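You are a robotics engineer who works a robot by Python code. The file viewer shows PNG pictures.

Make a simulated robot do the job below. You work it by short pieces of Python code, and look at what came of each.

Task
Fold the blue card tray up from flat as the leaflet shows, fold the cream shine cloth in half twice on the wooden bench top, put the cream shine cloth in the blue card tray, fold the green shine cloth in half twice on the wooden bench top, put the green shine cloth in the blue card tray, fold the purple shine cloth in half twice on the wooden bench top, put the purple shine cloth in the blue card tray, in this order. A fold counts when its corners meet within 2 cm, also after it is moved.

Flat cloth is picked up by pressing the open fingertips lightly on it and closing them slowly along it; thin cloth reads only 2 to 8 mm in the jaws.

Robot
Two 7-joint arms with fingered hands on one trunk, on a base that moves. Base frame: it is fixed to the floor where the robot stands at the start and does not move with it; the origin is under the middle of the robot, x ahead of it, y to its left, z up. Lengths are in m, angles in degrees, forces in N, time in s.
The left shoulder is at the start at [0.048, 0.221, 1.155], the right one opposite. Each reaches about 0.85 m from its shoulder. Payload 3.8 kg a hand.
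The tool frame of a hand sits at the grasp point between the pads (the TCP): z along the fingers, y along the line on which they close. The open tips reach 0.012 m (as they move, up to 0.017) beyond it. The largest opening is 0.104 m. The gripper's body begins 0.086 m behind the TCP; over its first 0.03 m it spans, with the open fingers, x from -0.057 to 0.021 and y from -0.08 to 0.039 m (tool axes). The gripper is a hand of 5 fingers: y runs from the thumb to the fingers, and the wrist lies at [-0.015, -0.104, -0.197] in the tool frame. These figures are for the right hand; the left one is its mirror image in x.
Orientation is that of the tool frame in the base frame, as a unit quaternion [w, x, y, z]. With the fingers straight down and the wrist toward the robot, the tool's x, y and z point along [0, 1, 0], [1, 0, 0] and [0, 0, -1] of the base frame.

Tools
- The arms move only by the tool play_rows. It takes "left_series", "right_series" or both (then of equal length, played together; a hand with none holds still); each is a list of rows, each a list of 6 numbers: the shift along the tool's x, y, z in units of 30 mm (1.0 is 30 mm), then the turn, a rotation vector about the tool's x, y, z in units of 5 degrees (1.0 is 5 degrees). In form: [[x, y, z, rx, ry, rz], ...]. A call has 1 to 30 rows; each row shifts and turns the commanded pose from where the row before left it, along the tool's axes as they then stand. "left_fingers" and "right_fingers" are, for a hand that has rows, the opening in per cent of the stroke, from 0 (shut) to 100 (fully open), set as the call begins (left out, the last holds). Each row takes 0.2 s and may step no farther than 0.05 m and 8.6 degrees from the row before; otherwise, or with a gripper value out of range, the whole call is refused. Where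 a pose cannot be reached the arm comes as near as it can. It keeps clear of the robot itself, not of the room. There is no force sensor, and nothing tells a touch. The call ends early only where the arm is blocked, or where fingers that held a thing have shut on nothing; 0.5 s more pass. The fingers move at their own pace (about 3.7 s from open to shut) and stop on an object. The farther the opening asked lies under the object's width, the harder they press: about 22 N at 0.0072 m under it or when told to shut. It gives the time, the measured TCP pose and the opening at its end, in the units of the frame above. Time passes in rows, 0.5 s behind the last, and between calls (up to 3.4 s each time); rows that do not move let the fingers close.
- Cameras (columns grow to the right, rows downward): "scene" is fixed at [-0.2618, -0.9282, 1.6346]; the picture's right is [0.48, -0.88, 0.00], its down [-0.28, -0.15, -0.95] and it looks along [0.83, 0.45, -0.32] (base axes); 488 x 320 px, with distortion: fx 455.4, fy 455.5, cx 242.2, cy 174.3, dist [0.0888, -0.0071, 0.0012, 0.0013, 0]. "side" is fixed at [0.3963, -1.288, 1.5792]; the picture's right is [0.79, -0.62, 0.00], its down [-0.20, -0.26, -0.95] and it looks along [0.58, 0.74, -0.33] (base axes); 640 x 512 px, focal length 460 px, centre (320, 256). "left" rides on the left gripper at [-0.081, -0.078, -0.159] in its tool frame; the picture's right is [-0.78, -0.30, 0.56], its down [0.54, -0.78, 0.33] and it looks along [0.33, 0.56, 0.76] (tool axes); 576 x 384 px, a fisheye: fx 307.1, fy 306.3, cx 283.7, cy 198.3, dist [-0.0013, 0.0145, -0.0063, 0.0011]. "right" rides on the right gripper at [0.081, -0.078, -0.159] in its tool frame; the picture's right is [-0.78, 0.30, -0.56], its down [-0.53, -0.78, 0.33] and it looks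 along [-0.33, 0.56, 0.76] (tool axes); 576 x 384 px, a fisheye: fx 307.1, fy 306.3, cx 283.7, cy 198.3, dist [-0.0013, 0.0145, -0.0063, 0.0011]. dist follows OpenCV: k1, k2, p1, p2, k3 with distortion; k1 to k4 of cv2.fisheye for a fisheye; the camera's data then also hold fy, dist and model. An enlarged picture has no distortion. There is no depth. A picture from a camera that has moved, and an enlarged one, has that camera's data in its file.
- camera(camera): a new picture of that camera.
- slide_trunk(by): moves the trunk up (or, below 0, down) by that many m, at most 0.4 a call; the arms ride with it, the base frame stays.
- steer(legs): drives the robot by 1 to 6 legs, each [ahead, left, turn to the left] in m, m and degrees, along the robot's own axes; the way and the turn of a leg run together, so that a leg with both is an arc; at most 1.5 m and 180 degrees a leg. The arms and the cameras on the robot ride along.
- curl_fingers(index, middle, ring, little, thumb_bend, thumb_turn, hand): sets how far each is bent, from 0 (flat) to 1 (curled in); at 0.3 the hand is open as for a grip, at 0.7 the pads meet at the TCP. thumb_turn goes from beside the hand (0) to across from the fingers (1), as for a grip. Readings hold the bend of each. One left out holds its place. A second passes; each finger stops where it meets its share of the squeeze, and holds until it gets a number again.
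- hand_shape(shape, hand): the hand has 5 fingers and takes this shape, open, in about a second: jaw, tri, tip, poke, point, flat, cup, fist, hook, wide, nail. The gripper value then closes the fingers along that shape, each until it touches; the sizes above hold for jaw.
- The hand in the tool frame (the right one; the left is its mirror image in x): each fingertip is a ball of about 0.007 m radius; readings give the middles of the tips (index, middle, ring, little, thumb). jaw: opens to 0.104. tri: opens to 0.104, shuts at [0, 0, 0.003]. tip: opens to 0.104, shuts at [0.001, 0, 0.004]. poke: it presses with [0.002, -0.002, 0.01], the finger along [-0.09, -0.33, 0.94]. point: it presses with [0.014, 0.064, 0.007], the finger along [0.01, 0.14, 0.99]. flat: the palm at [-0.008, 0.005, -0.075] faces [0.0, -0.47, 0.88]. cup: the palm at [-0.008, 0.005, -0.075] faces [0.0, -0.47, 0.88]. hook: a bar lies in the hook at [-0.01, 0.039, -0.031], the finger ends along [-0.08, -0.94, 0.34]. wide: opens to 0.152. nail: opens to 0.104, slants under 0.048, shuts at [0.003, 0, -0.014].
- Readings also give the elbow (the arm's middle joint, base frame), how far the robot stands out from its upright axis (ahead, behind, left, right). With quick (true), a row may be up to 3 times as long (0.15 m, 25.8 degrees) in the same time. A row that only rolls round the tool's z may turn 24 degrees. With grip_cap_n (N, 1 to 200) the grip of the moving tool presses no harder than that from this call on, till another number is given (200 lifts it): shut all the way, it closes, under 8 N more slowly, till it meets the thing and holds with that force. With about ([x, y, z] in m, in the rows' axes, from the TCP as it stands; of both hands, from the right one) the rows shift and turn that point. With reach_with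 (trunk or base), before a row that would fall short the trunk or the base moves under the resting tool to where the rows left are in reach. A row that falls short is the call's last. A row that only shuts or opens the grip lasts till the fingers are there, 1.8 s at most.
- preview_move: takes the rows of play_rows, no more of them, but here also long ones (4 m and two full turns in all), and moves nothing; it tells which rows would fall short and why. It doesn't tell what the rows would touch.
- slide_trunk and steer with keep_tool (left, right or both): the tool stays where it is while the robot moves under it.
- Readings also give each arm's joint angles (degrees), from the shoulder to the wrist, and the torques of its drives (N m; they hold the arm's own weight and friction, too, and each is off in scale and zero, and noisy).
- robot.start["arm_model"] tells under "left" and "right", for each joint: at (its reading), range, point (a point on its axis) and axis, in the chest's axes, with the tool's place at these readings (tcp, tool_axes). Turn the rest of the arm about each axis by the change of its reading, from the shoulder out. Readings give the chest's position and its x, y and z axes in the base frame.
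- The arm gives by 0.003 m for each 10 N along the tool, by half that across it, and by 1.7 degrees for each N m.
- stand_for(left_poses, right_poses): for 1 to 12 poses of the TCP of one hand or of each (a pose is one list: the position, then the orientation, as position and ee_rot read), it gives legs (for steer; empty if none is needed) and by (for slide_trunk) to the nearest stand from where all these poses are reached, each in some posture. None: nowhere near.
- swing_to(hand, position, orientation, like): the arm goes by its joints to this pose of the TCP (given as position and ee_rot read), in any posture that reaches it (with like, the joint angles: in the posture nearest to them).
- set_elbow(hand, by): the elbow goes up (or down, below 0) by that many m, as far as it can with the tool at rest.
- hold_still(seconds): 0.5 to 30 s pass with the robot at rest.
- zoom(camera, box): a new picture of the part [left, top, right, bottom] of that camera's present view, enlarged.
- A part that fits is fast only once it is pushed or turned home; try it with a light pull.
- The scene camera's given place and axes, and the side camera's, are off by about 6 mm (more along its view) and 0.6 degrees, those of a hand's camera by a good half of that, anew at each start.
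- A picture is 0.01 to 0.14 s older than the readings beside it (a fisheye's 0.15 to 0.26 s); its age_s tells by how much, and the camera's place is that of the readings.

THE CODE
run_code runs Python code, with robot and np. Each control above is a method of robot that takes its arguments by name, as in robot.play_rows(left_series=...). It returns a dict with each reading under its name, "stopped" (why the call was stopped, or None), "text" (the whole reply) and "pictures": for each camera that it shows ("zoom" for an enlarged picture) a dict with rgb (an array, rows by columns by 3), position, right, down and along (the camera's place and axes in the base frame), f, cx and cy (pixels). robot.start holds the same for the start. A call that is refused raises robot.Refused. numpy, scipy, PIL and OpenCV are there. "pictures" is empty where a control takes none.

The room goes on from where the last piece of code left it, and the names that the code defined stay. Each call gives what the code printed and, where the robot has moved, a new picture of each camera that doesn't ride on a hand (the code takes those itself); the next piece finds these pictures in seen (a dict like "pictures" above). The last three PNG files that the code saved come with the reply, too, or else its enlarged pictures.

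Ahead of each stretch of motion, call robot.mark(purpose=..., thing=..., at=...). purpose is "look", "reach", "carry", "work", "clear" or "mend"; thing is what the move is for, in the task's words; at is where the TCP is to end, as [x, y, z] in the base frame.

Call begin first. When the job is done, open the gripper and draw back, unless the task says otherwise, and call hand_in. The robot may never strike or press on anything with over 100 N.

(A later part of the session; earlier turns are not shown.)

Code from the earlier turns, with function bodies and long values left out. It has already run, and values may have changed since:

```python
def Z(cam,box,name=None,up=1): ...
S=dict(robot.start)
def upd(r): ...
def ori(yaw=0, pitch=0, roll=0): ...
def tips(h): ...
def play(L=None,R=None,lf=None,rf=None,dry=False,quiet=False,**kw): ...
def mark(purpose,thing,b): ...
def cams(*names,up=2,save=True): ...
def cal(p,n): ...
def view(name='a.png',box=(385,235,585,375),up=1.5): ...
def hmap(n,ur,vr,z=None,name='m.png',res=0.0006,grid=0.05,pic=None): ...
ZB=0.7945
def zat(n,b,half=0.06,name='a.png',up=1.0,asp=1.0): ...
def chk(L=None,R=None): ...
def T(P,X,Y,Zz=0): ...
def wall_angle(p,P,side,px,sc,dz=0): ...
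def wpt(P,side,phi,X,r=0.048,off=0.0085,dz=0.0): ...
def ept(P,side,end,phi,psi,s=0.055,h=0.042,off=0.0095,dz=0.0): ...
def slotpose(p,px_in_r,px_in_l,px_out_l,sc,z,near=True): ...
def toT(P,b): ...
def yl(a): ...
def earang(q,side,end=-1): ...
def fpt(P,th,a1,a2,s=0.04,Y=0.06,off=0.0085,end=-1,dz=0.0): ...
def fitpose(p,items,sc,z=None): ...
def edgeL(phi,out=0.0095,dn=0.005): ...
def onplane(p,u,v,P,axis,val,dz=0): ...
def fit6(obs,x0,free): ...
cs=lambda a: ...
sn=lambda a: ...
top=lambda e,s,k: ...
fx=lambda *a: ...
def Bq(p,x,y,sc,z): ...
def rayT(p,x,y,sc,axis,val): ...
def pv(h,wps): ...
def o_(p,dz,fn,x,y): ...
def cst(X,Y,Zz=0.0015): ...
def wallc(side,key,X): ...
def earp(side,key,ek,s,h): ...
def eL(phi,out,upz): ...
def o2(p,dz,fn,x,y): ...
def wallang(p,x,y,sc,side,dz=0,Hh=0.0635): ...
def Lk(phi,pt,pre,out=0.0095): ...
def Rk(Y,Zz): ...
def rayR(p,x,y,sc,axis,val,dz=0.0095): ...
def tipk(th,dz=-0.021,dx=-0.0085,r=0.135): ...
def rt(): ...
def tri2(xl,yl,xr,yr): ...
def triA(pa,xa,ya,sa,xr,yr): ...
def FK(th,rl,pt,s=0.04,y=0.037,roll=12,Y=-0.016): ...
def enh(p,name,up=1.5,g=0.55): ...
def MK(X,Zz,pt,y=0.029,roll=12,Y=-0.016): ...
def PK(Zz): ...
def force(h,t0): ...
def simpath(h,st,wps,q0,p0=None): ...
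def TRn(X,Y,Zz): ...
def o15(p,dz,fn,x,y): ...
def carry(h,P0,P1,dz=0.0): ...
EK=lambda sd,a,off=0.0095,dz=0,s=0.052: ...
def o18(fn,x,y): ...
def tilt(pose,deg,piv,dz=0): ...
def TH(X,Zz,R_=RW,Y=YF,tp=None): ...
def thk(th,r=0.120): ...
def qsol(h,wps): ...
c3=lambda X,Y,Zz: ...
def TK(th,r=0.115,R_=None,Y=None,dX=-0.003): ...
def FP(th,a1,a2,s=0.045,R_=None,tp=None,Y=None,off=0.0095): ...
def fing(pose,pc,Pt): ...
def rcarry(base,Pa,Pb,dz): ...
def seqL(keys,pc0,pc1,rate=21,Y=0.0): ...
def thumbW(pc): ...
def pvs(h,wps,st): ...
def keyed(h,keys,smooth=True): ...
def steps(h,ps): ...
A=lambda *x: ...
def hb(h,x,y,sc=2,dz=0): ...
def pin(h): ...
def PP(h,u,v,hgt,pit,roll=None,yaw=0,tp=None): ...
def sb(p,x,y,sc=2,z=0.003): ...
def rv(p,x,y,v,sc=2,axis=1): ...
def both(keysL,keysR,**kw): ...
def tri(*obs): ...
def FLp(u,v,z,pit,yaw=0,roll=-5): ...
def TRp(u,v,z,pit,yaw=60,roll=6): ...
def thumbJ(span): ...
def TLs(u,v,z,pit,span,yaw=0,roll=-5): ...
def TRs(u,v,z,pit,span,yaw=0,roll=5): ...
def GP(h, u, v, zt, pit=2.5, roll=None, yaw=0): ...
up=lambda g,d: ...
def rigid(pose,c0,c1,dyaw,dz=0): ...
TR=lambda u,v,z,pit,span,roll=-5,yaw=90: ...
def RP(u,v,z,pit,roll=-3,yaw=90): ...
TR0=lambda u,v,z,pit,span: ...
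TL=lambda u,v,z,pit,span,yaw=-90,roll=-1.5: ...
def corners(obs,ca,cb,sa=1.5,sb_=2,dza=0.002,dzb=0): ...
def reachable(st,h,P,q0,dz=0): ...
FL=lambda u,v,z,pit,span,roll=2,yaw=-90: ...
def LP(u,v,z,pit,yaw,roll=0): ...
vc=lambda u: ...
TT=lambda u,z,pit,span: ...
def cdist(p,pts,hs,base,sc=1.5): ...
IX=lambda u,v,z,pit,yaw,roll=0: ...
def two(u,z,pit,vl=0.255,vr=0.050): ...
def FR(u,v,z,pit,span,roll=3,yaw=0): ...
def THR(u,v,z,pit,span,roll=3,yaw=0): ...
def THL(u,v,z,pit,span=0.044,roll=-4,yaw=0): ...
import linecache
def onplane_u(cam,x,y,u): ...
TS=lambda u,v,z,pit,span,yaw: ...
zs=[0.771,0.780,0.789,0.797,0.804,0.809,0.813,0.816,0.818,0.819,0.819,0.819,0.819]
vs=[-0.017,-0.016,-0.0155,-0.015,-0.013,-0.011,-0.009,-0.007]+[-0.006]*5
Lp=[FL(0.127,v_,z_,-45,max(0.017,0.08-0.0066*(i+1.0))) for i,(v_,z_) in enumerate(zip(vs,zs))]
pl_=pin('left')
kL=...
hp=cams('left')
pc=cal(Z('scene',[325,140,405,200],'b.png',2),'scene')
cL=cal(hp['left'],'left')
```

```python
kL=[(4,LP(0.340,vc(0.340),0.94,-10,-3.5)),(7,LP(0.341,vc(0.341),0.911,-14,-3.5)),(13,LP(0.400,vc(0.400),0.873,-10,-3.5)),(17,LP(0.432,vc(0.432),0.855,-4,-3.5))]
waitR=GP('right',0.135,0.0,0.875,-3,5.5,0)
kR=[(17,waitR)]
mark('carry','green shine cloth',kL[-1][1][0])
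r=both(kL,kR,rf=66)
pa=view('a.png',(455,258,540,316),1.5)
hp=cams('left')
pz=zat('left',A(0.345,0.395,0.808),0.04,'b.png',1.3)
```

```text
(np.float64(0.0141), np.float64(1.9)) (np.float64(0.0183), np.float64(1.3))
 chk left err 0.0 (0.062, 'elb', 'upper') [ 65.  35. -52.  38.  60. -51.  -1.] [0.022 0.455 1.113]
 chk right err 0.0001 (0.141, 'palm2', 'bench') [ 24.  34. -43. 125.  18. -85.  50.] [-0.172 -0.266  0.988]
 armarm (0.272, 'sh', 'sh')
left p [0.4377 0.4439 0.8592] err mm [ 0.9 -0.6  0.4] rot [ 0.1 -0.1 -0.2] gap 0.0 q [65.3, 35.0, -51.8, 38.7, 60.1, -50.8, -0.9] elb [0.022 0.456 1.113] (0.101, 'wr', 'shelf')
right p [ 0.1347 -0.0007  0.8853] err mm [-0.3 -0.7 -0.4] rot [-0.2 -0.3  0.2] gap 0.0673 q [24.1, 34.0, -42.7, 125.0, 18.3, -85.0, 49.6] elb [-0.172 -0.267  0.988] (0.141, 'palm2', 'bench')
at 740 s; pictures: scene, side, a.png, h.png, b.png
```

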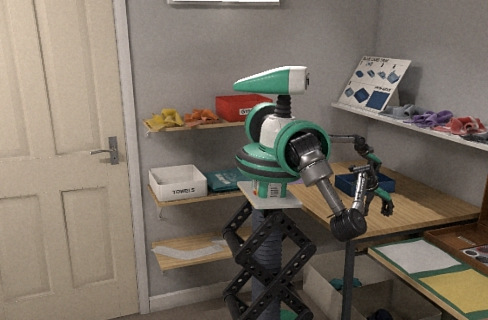

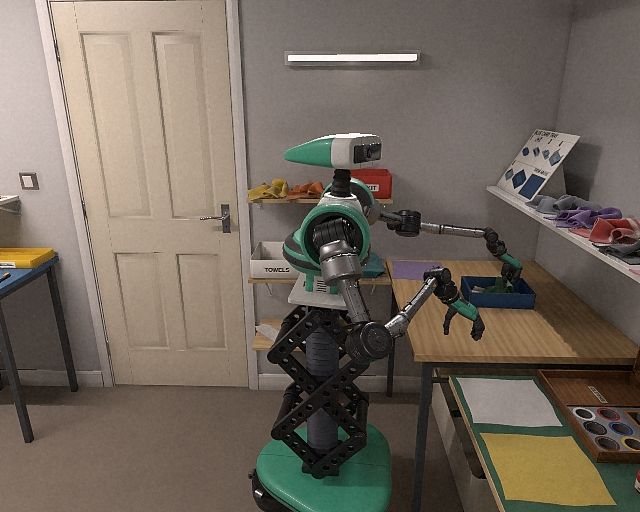

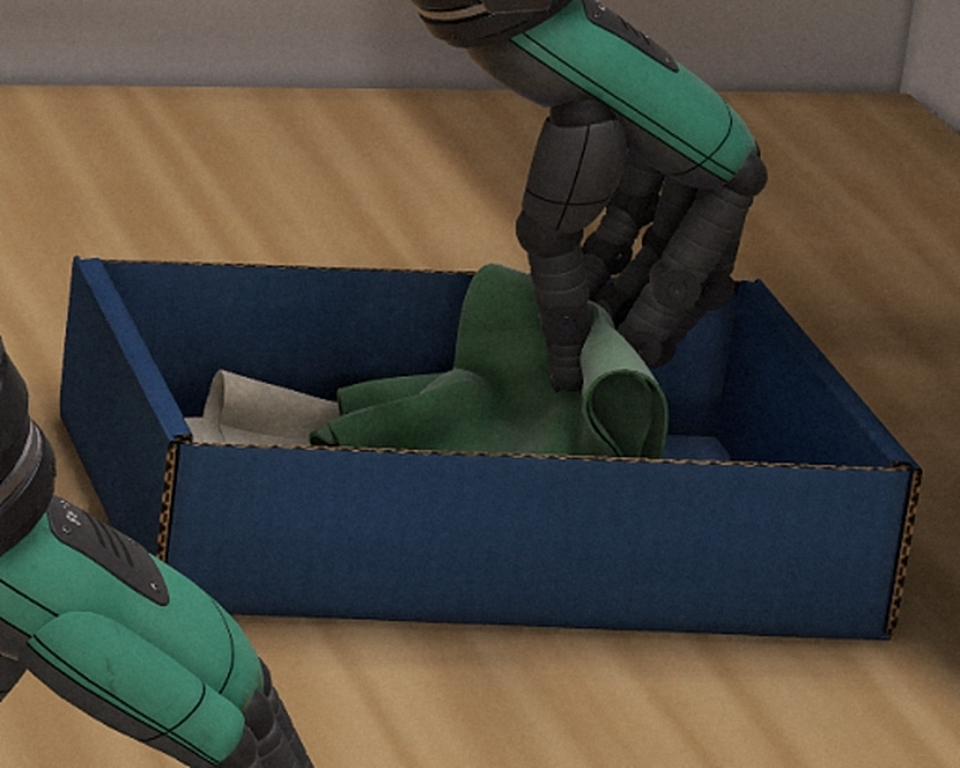

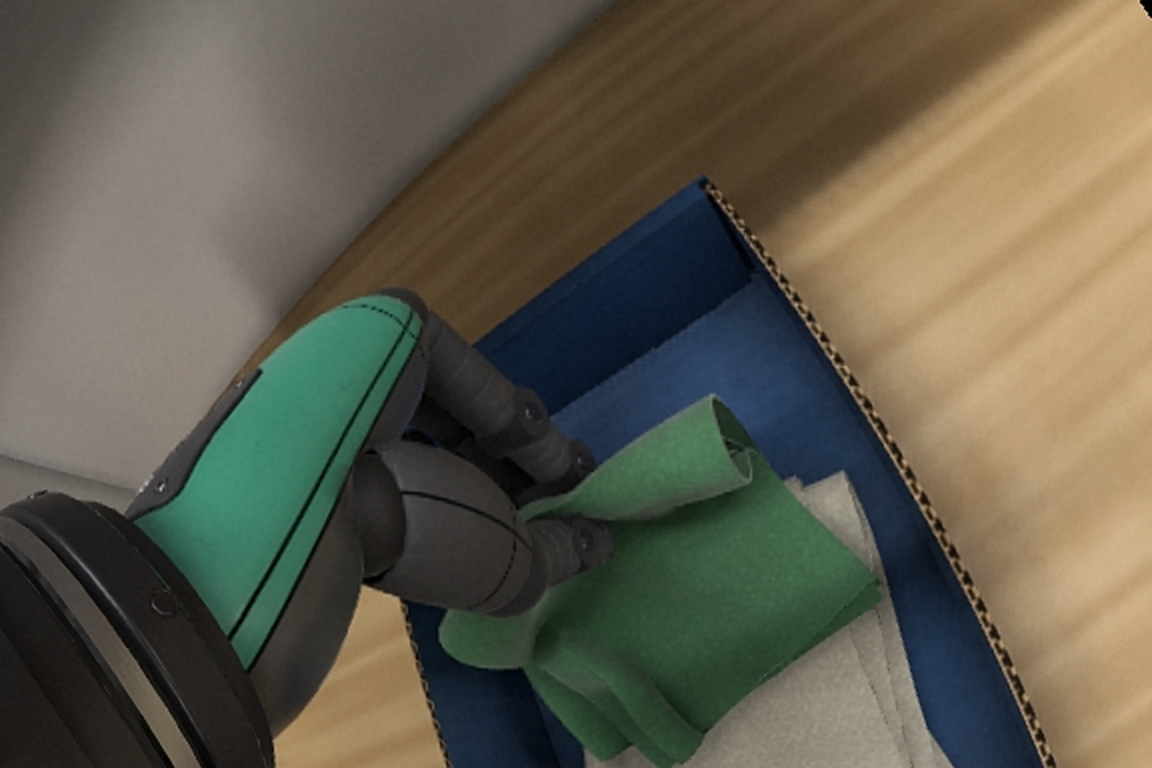

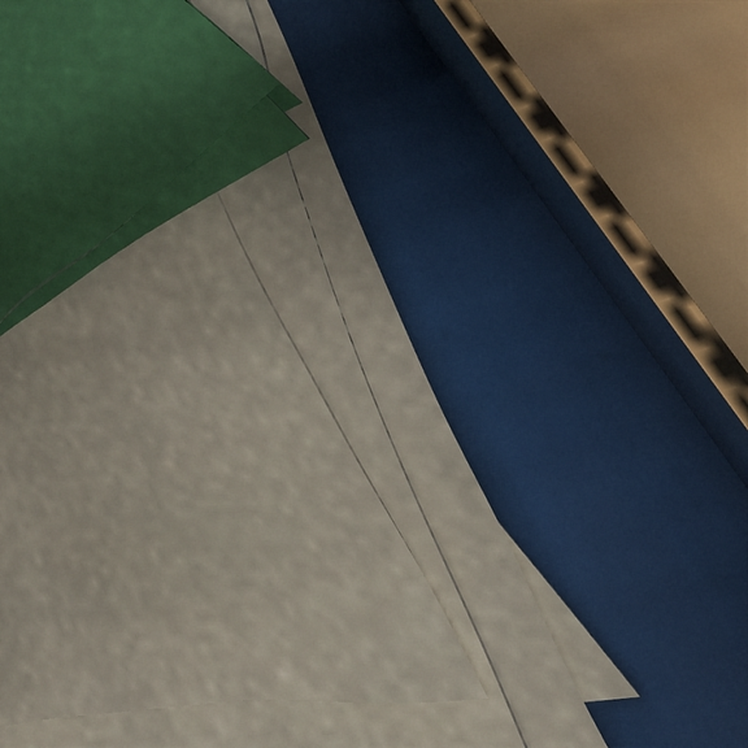

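```python
pz=zat('left',A(0.38,0.392,0.815),0.022,'b.png',1.3)
for x,y in [(877,585),(880,599)]: print(hb('left',x,y,2,0.016))
for pit in (5,-5,-12):
    print(pit);chk(L=keyed('left',[(5,LP(0.455,vc(0.455),0.830,pit,-3.5))]))
```

```text
[0.3719 0.3784 0.8135]
[0.3674 0.3799 0.8135]
5
 chk left err 0.0 (0.09, 'palm2', 'bench') [ 62.  33. -50.  35.  61. -38.  -4.] [0.019 0.447 1.097]
 armarm (0.272, 'sh', 'sh')
-5
 chk left err 0.0158 (0.087, 'palm2', 'bench') [ 70.  26. -55.  20.  65. -46. -10.] [0.044 0.411 1.122]
 armarm (0.21, 'elb', 'cam')
-12
 chk left err 0.0476 (0.083, 'wr', 'shelf') [ 71.  31. -70.  31.  73. -51.  -2.] [0.038 0.43  1.124]
 armarm (0.2, 'elb', 'cam')
at 740 s; pictures: b.png
```

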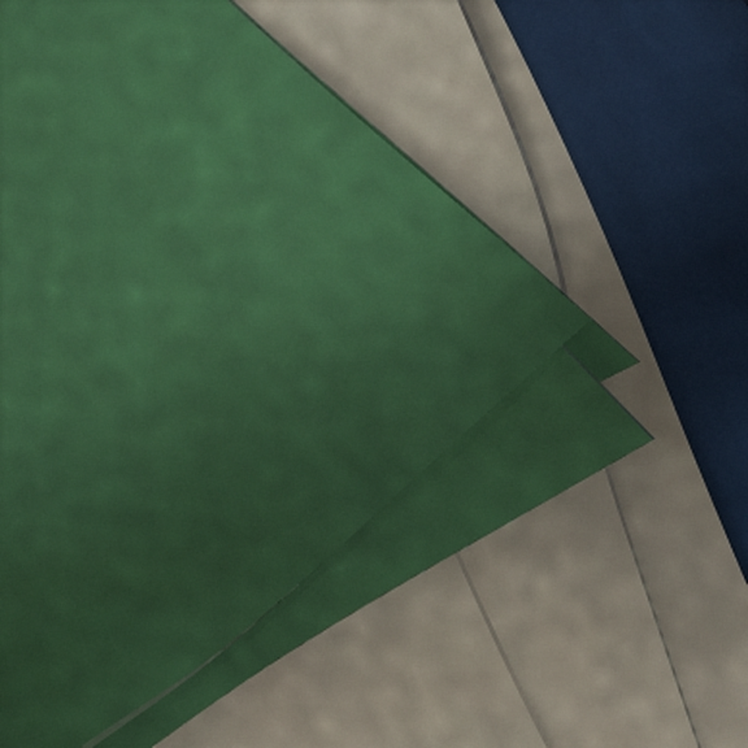

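```python
kL=[(5,LP(0.453,vc(0.453),0.832,4,-3.5))]
r=both(kL,None)
print(tips('left').round(4))
pa=view('a.png',(470,265,540,312),1.5)
hp=cams('left')
```

```text
(np.float64(0.008), np.float64(2.1))
 chk left err 0.0001 (0.092, 'palm2', 'bench') [ 62.  33. -50.  35.  61. -39.  -3.] [0.02  0.447 1.099]
 armarm (0.272, 'sh', 'sh')
left p [0.4577 0.4431 0.8369] err mm [ 0.5 -0.2  0.5] rot [ 0.1 -0.2 -0.2] gap 0.0 q [62.3, 33.0, -50.0, 35.1, 60.5, -39.0, -3.9] elb [0.02  0.447 1.099] (0.093, 'palm2', 'bench')
[[0.4605 0.4356 0.8325]
 [0.4615 0.454  0.8319]
 [0.46   0.4711 0.837 ]
 [0.462  0.4863 0.8489]
 [0.4464 0.4433 0.8317]]
at 742 s; pictures: scene, side, a.png, h.png
```

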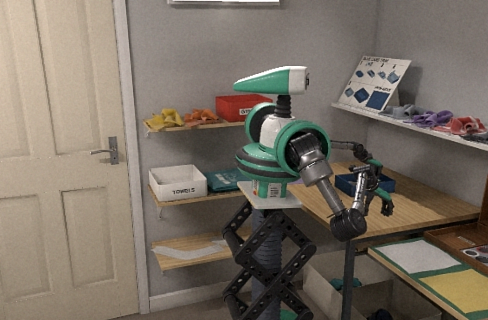

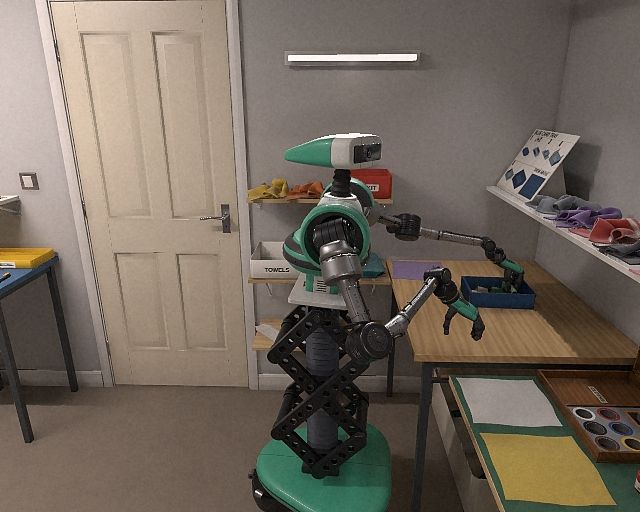

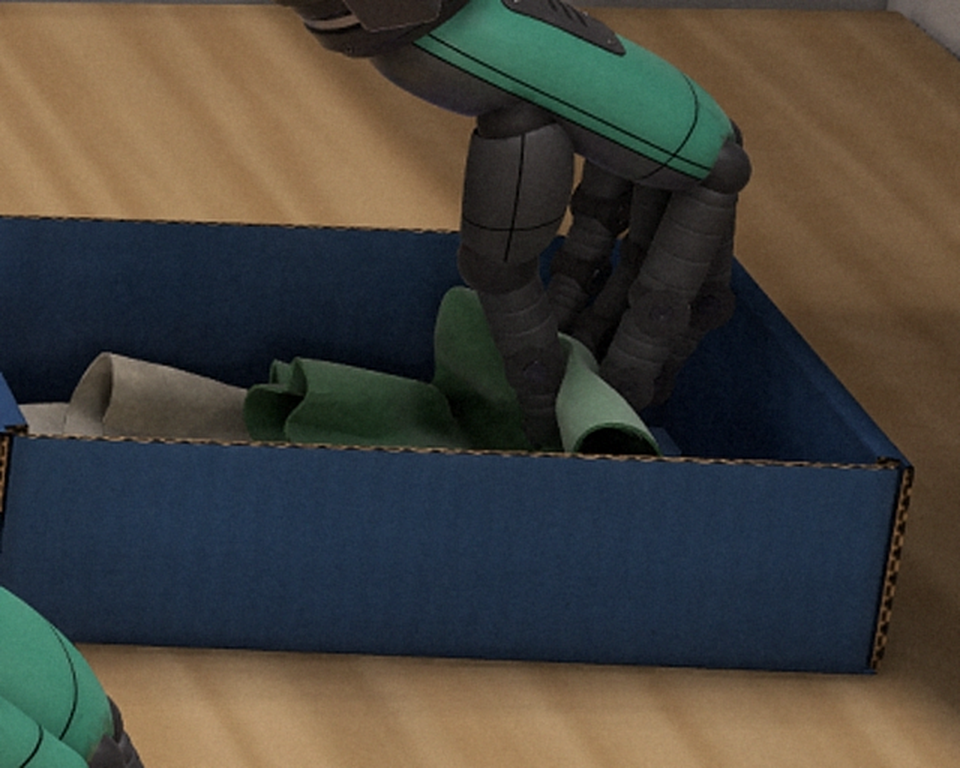

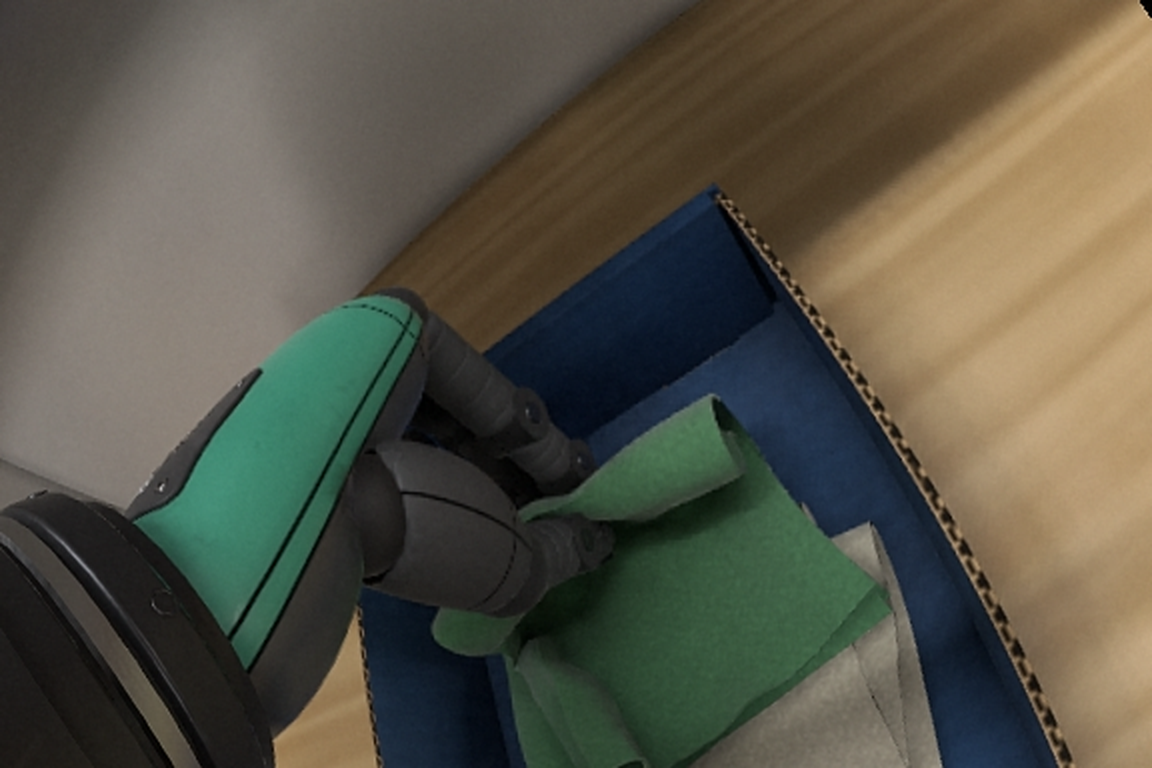

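```python
print(hb('left',888,608,2,0.018))
TT=lambda u,z,pit,span: TL(u,vc(u)-0.002,z,pit,span,-3.5,0)
kL=[(3,TT(0.440,0.831,10,0.031)),(7,TT(0.443,0.852,16,0.036)),(12,TT(0.425,0.895,12,0.036))]
mark('clear','green shine cloth',kL[-1][1][0])
r=both(kL,None,lf=15)
pa=view('a.png',(460,262,540,314),1.5)
hp=cams('left')
pz=zat('left',A(0.38,0.392,0.815),0.025,'b.png',1.3)
```

```text
[0.3859 0.3757 0.8155]
(np.float64(0.0114), np.float64(2.3))
 chk left err 0.0 (0.092, 'palm2', 'bench') [ 55.  47. -48.  63.  52. -40.  14.] [-0.024  0.512  1.099]
 armarm (0.272, 'sh', 'sh')
left p [0.4432 0.4423 0.9031] err mm [ 0.4 -0.8  0.7] rot [ 0.3 -0.1  0.1] gap 0.0231 q [55.6, 47.7, -49.3, 63.6, 51.8, -39.5, 15.1] elb [-0.024  0.512  1.102] (0.098, 'elb', 'upper')
at 745 s; pictures: scene, side, a.png, h.png, b.png
```

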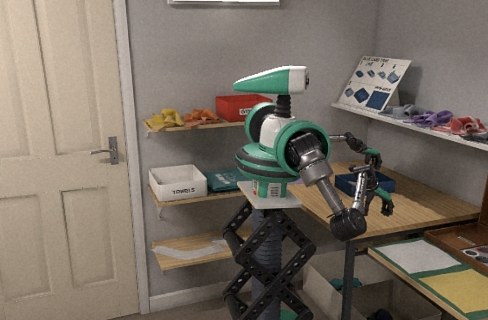

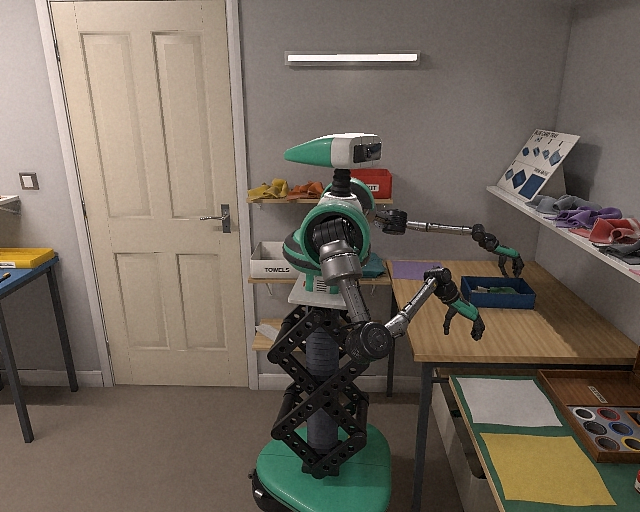

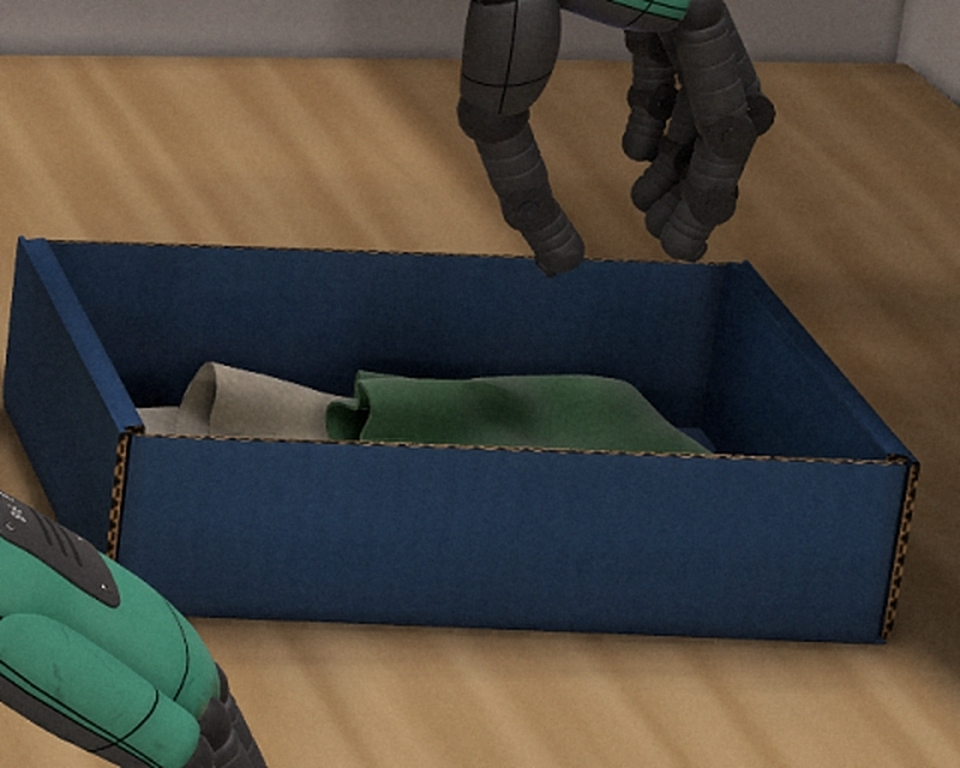

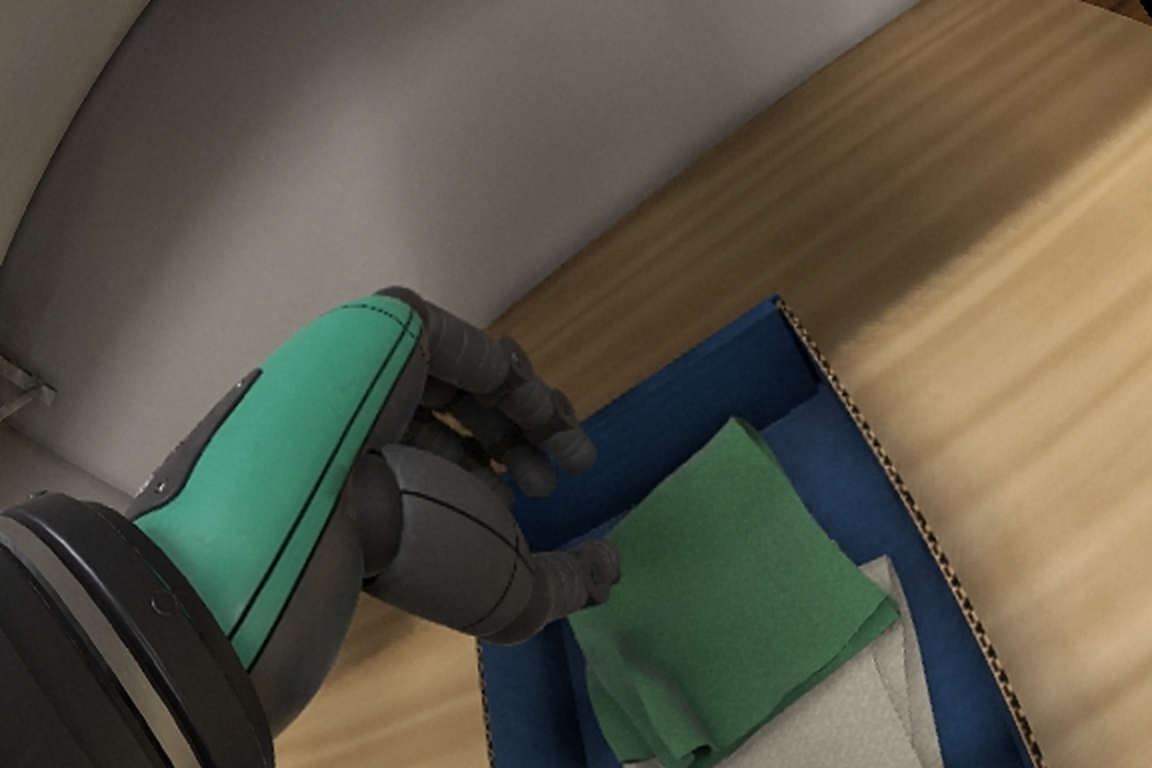

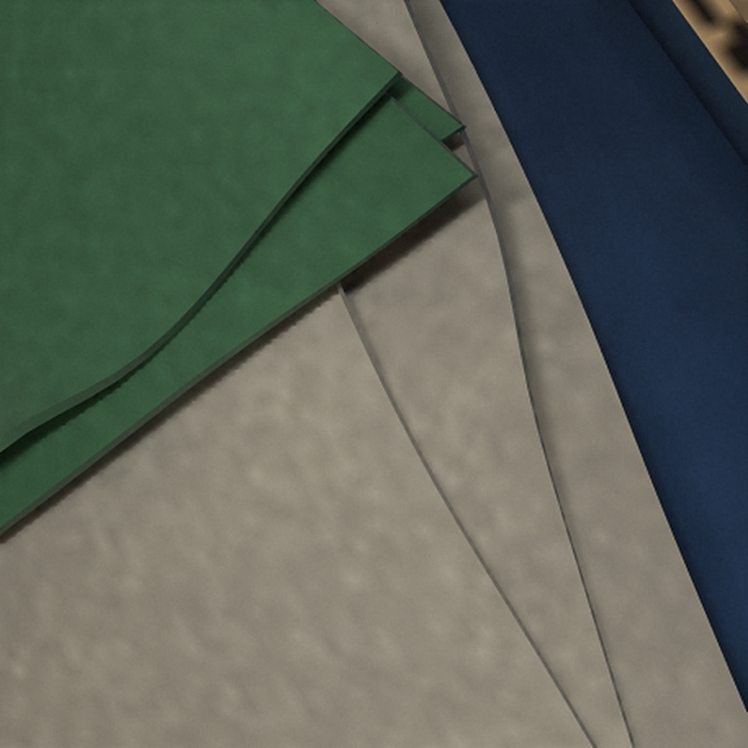

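```python
via=(A(0.345,0.475,0.925),ori(0,6,-2))
mark('reach','purple shine cloth',A(0.14,0.665,0.83))
r=both([(8,via)],None,lf=40)
hp=cams('left')
pz=zat('left',A(0.385,0.49,0.82),0.04,'b.png',1.3)
pz2=zat('left',A(0.34,0.39,0.81),0.06,'c.png',1.6)
```

```text
(np.float64(0.0172), np.float64(1.2))
 chk left err 0.0 (0.034, 'elb', 'upper') [ 45.  68. -46.  89.  57. -46.  28.] [-0.096  0.582  1.136]
 armarm (0.272, 'sh', 'sh')
left p [0.3452 0.4755 0.9256] err mm [0.2 0.5 0.6] rot [ 0.1 -0.1  0.2] gap 0.0611 q [44.4, 67.9, -45.0, 88.9, 56.6, -46.8, 27.7] elb [-0.096  0.582  1.134] (0.034, 'elb', 'upper')
at 747 s; pictures: scene, side, h.png, b.png, c.png
```

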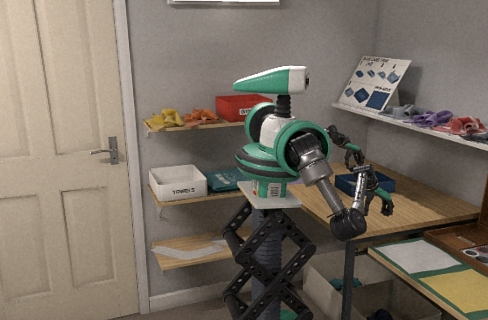

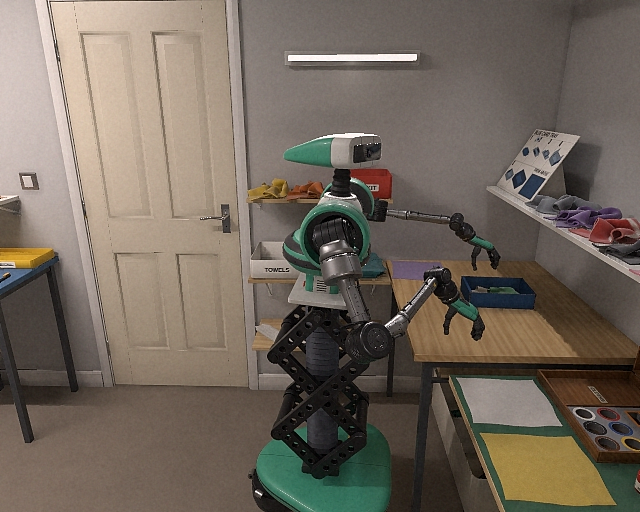

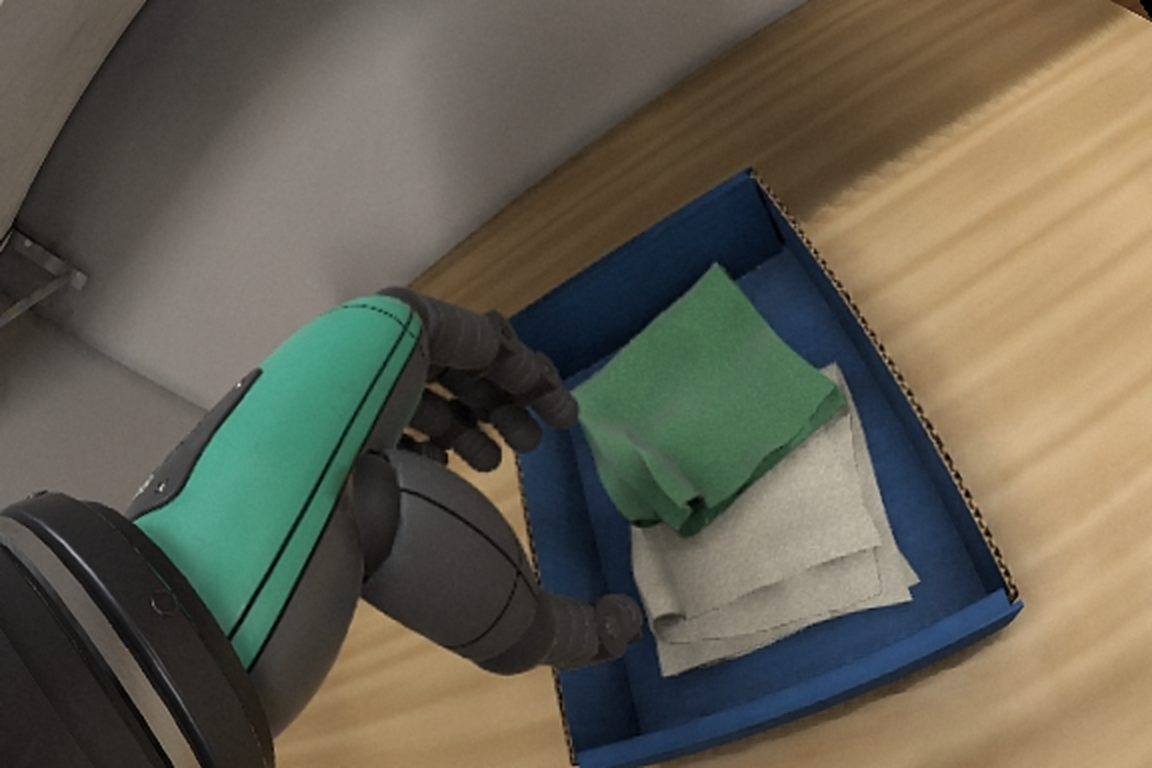

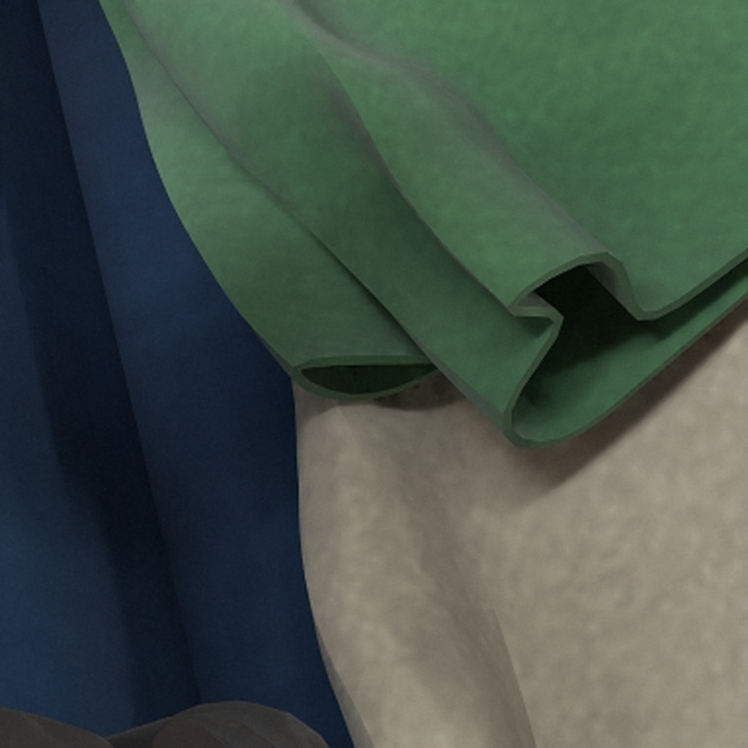

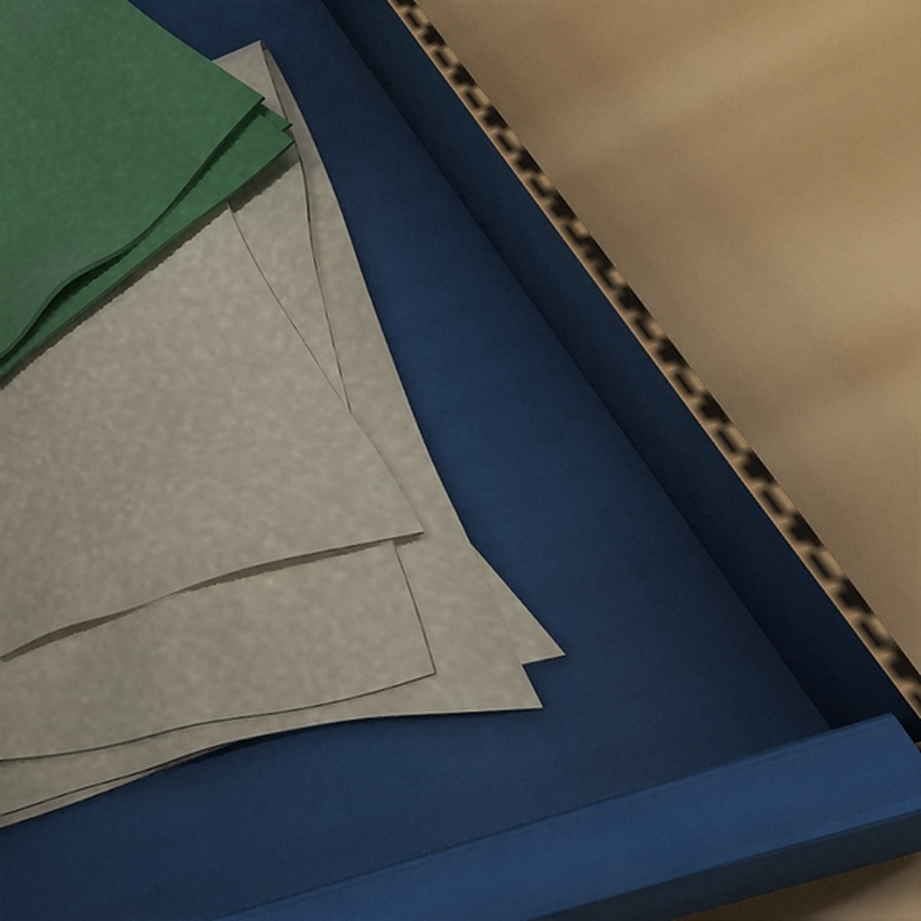

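```python
cdist(pz2,{'B1':(422,533),'B2':(435,673),'A2':(542,708),'A1':(565,656)},[0.0065,0.0045,0.0025,0.001],ZB+0.0045,sc=1.6)
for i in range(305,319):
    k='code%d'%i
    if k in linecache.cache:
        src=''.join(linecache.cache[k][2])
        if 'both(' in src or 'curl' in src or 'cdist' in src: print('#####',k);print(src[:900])
hmap('left',(0.26,0.53),(0.34,0.55),ZB+0.010,'m2.png',0.0003,0.01)
```

```text
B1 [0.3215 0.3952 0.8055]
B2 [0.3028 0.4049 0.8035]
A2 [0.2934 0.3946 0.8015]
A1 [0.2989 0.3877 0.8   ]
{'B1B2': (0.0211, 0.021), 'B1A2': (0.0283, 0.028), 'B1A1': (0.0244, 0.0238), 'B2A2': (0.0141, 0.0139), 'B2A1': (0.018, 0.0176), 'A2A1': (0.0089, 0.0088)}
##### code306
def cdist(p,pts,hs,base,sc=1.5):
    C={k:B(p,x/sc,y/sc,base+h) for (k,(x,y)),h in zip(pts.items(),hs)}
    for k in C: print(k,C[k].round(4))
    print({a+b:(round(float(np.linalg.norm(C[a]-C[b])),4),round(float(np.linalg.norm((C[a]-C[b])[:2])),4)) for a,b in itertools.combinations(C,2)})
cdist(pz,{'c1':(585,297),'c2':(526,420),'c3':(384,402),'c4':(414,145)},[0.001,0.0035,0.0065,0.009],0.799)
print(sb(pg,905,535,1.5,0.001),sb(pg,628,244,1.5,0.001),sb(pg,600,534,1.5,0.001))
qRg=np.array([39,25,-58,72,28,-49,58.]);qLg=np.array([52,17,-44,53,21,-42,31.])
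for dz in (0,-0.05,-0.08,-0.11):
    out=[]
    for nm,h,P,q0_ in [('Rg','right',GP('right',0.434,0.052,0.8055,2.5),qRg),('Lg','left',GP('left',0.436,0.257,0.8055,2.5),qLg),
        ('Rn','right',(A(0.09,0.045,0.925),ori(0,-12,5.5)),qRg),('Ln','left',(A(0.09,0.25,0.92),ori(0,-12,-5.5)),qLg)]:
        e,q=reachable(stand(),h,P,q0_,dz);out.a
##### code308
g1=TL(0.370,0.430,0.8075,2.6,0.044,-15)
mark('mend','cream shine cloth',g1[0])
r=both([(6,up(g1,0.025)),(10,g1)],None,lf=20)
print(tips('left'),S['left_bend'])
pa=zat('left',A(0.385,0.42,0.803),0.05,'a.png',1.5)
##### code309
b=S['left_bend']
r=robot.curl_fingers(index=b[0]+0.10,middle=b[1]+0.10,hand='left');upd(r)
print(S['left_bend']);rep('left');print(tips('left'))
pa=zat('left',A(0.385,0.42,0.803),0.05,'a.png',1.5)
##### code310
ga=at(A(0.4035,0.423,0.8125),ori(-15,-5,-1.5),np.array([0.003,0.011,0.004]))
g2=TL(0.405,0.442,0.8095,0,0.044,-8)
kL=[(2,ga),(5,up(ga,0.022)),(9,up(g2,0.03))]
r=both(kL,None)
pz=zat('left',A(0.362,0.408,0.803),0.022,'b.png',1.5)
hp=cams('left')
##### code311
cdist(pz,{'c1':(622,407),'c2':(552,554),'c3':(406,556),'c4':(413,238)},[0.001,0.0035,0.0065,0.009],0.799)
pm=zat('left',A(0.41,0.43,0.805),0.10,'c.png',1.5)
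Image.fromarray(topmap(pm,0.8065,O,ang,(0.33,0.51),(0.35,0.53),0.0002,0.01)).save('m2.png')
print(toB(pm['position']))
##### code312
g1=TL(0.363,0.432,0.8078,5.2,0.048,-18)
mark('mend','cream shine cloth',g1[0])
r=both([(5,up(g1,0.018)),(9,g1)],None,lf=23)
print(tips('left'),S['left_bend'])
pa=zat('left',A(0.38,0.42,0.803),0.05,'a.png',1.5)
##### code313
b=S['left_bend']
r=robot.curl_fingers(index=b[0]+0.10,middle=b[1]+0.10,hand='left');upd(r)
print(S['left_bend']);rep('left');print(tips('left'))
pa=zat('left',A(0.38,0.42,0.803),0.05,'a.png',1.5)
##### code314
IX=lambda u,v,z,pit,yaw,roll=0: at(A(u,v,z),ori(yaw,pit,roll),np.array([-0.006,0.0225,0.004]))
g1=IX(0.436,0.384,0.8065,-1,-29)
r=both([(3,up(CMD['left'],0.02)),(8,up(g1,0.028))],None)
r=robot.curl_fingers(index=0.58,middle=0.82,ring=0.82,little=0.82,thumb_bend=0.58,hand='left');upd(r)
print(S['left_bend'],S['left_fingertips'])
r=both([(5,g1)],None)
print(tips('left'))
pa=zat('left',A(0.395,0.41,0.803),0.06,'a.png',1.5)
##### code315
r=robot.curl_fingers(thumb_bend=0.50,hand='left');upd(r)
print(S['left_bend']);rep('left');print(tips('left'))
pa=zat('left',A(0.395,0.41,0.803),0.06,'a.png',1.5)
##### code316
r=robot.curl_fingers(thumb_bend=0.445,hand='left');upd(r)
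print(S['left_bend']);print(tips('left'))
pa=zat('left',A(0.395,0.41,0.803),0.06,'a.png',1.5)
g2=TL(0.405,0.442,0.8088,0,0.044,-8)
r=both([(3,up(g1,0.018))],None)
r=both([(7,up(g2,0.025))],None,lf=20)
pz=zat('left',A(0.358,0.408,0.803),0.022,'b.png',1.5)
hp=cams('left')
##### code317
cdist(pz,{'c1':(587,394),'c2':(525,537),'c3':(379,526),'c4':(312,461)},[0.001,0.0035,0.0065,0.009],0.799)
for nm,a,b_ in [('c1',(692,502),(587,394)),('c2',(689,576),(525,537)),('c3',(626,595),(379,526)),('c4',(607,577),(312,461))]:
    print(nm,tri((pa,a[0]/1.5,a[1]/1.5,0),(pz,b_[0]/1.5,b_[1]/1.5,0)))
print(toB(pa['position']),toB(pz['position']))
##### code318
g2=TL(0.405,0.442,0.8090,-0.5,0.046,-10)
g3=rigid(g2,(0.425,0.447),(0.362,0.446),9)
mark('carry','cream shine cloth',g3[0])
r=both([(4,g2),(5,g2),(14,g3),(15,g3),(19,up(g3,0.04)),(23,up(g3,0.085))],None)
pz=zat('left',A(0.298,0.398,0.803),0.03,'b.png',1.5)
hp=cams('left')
at 747 s; pictures: m2.png
```

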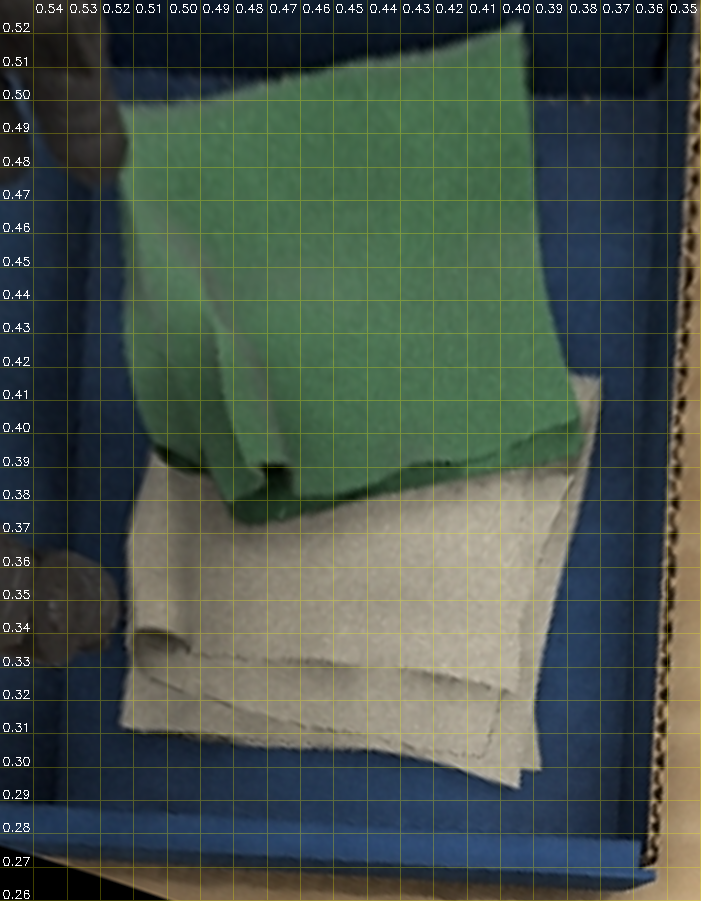

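```python
g1=IX(0.370,0.3825,0.8068,-1,-27,-4)
mark('mend','cream shine cloth',g1[0])
r=both([(5,up(IX(0.367,0.42,0.8068,2,-15,-4),0.085)),(10,up(g1,0.034))],None,lf=21)
r=upd(robot.curl_fingers(index=0.58,middle=0.82,ring=0.82,little=0.82,thumb_bend=0.58,hand='left'))
print(S['left_bend'],S['left_fingertips'],tips('left').round(4))
pa=zat('left',A(0.345,0.40,0.806),0.06,'a.png',1.5)
hmap('left',(0.27,0.42),(0.35,0.47),ZB+0.010,'m2.png',0.0002,0.01)
```

```text
(np.float64(0.015), np.float64(3.7))
 chk left err 0.0 (0.035, 'elb', 'upper') [ 49.  51. -49.  69.  78. -50. -17.] [-0.045  0.527  1.092]
 armarm (0.272, 'sh', 'sh')
left p [0.3536 0.3977 0.8453] err mm [ 0.8 -0.5  0.5] rot [-0.1  0.1  0.1] gap 0.0323 q [50.3, 51.2, -50.1, 68.5, 78.3, -49.4, -16.2] elb [-0.044  0.527  1.093] (0.086, 'elb', 'upper')
[0.57, 0.81, 0.79, 0.78, 0.58, 1.0] [[-0.0059, 0.0237, 0.0047], [0.0091, -0.0101, -0.0178], [0.0247, -0.0107, -0.0173], [0.0362, -0.0059, -0.022], [-0.0005, -0.0247, 0.0027]] [[0.3717 0.3819 0.8407]
 [0.3494 0.4117 0.8627]
 [0.3558 0.4259 0.8612]
 [0.3655 0.4342 0.8649]
 [0.331  0.4086 0.8432]]
at 750 s; pictures: scene, side, a.png, m2.png
```

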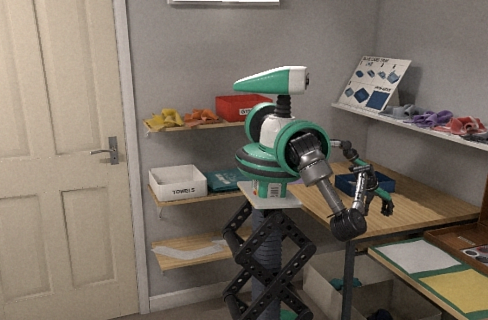

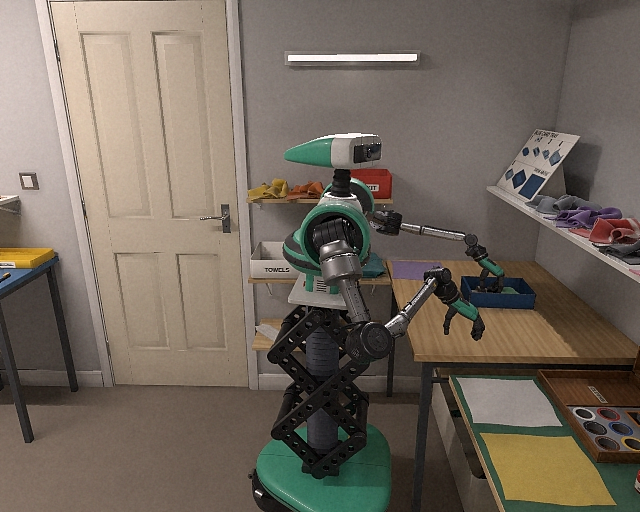

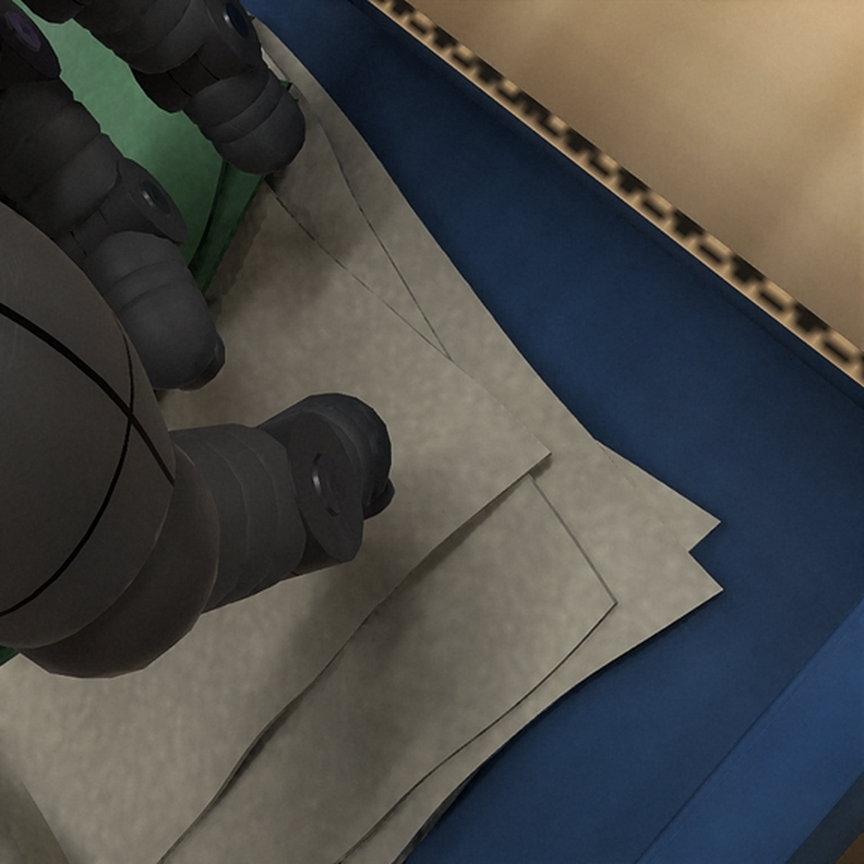

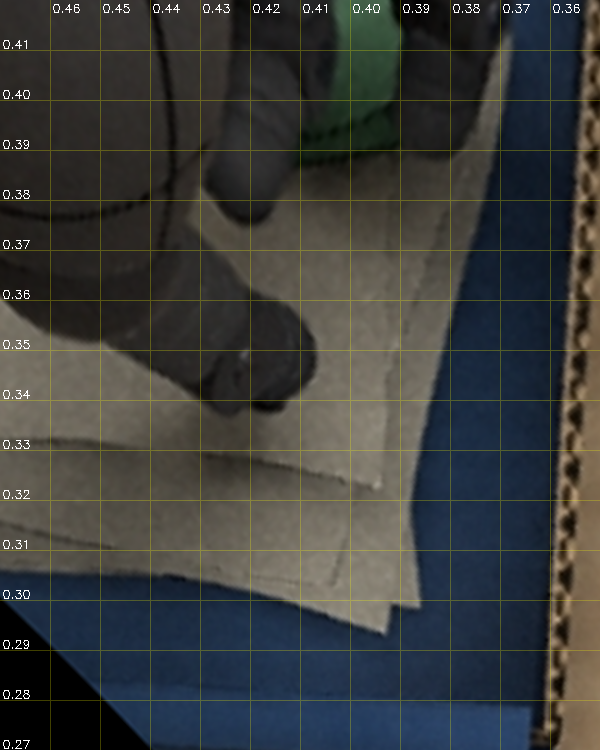

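```python
g1=IX(0.3748,0.3815,0.8062,0.5,-26,-4)
r=both([(6,g1)],None)
print(tips('left').round(4))
r=upd(robot.curl_fingers(thumb_bend=0.46,hand='left'))
print(S['left_bend']);print(tips('left').round(4))
pa=zat('left',A(0.345,0.40,0.806),0.065,'a.png',1.5)
hmap('left',(0.27,0.42),(0.35,0.47),ZB+0.010,'m2.png',0.0002,0.01)
hp=cams('left')
```

```text
(np.float64(0.0076), np.float64(0.4))
 chk left err 0.0001 (0.064, 'palm2', 'bench') [ 48.  48. -50.  64.  79. -44. -19.] [-0.043  0.516  1.079]
 armarm (0.272, 'sh', 'sh')
left p [0.3578 0.3974 0.8144] err mm [0.5 0.4 4.8] rot [0.3 0.3 0.1] gap 0.0347 q [48.2, 48.2, -49.8, 63.8, 78.5, -45.0, -19.1] elb [-0.042  0.515  1.08 ] (0.069, 'palm2', 'bench')
[[0.3764 0.3814 0.8102]
 [0.3527 0.4117 0.8353]
 [0.3568 0.428  0.8376]
 [0.3641 0.4356 0.8434]
 [0.3351 0.4084 0.8114]]
[0.57, 0.82, 0.82, 0.82, 0.52, 1.0]
[[0.3781 0.3804 0.8102]
 [0.3544 0.4106 0.8353]
 [0.3585 0.427  0.8376]
 [0.3664 0.435  0.8435]
 [0.3296 0.4129 0.8117]]
at 753 s; pictures: scene, side, a.png, m2.png, h.png
```

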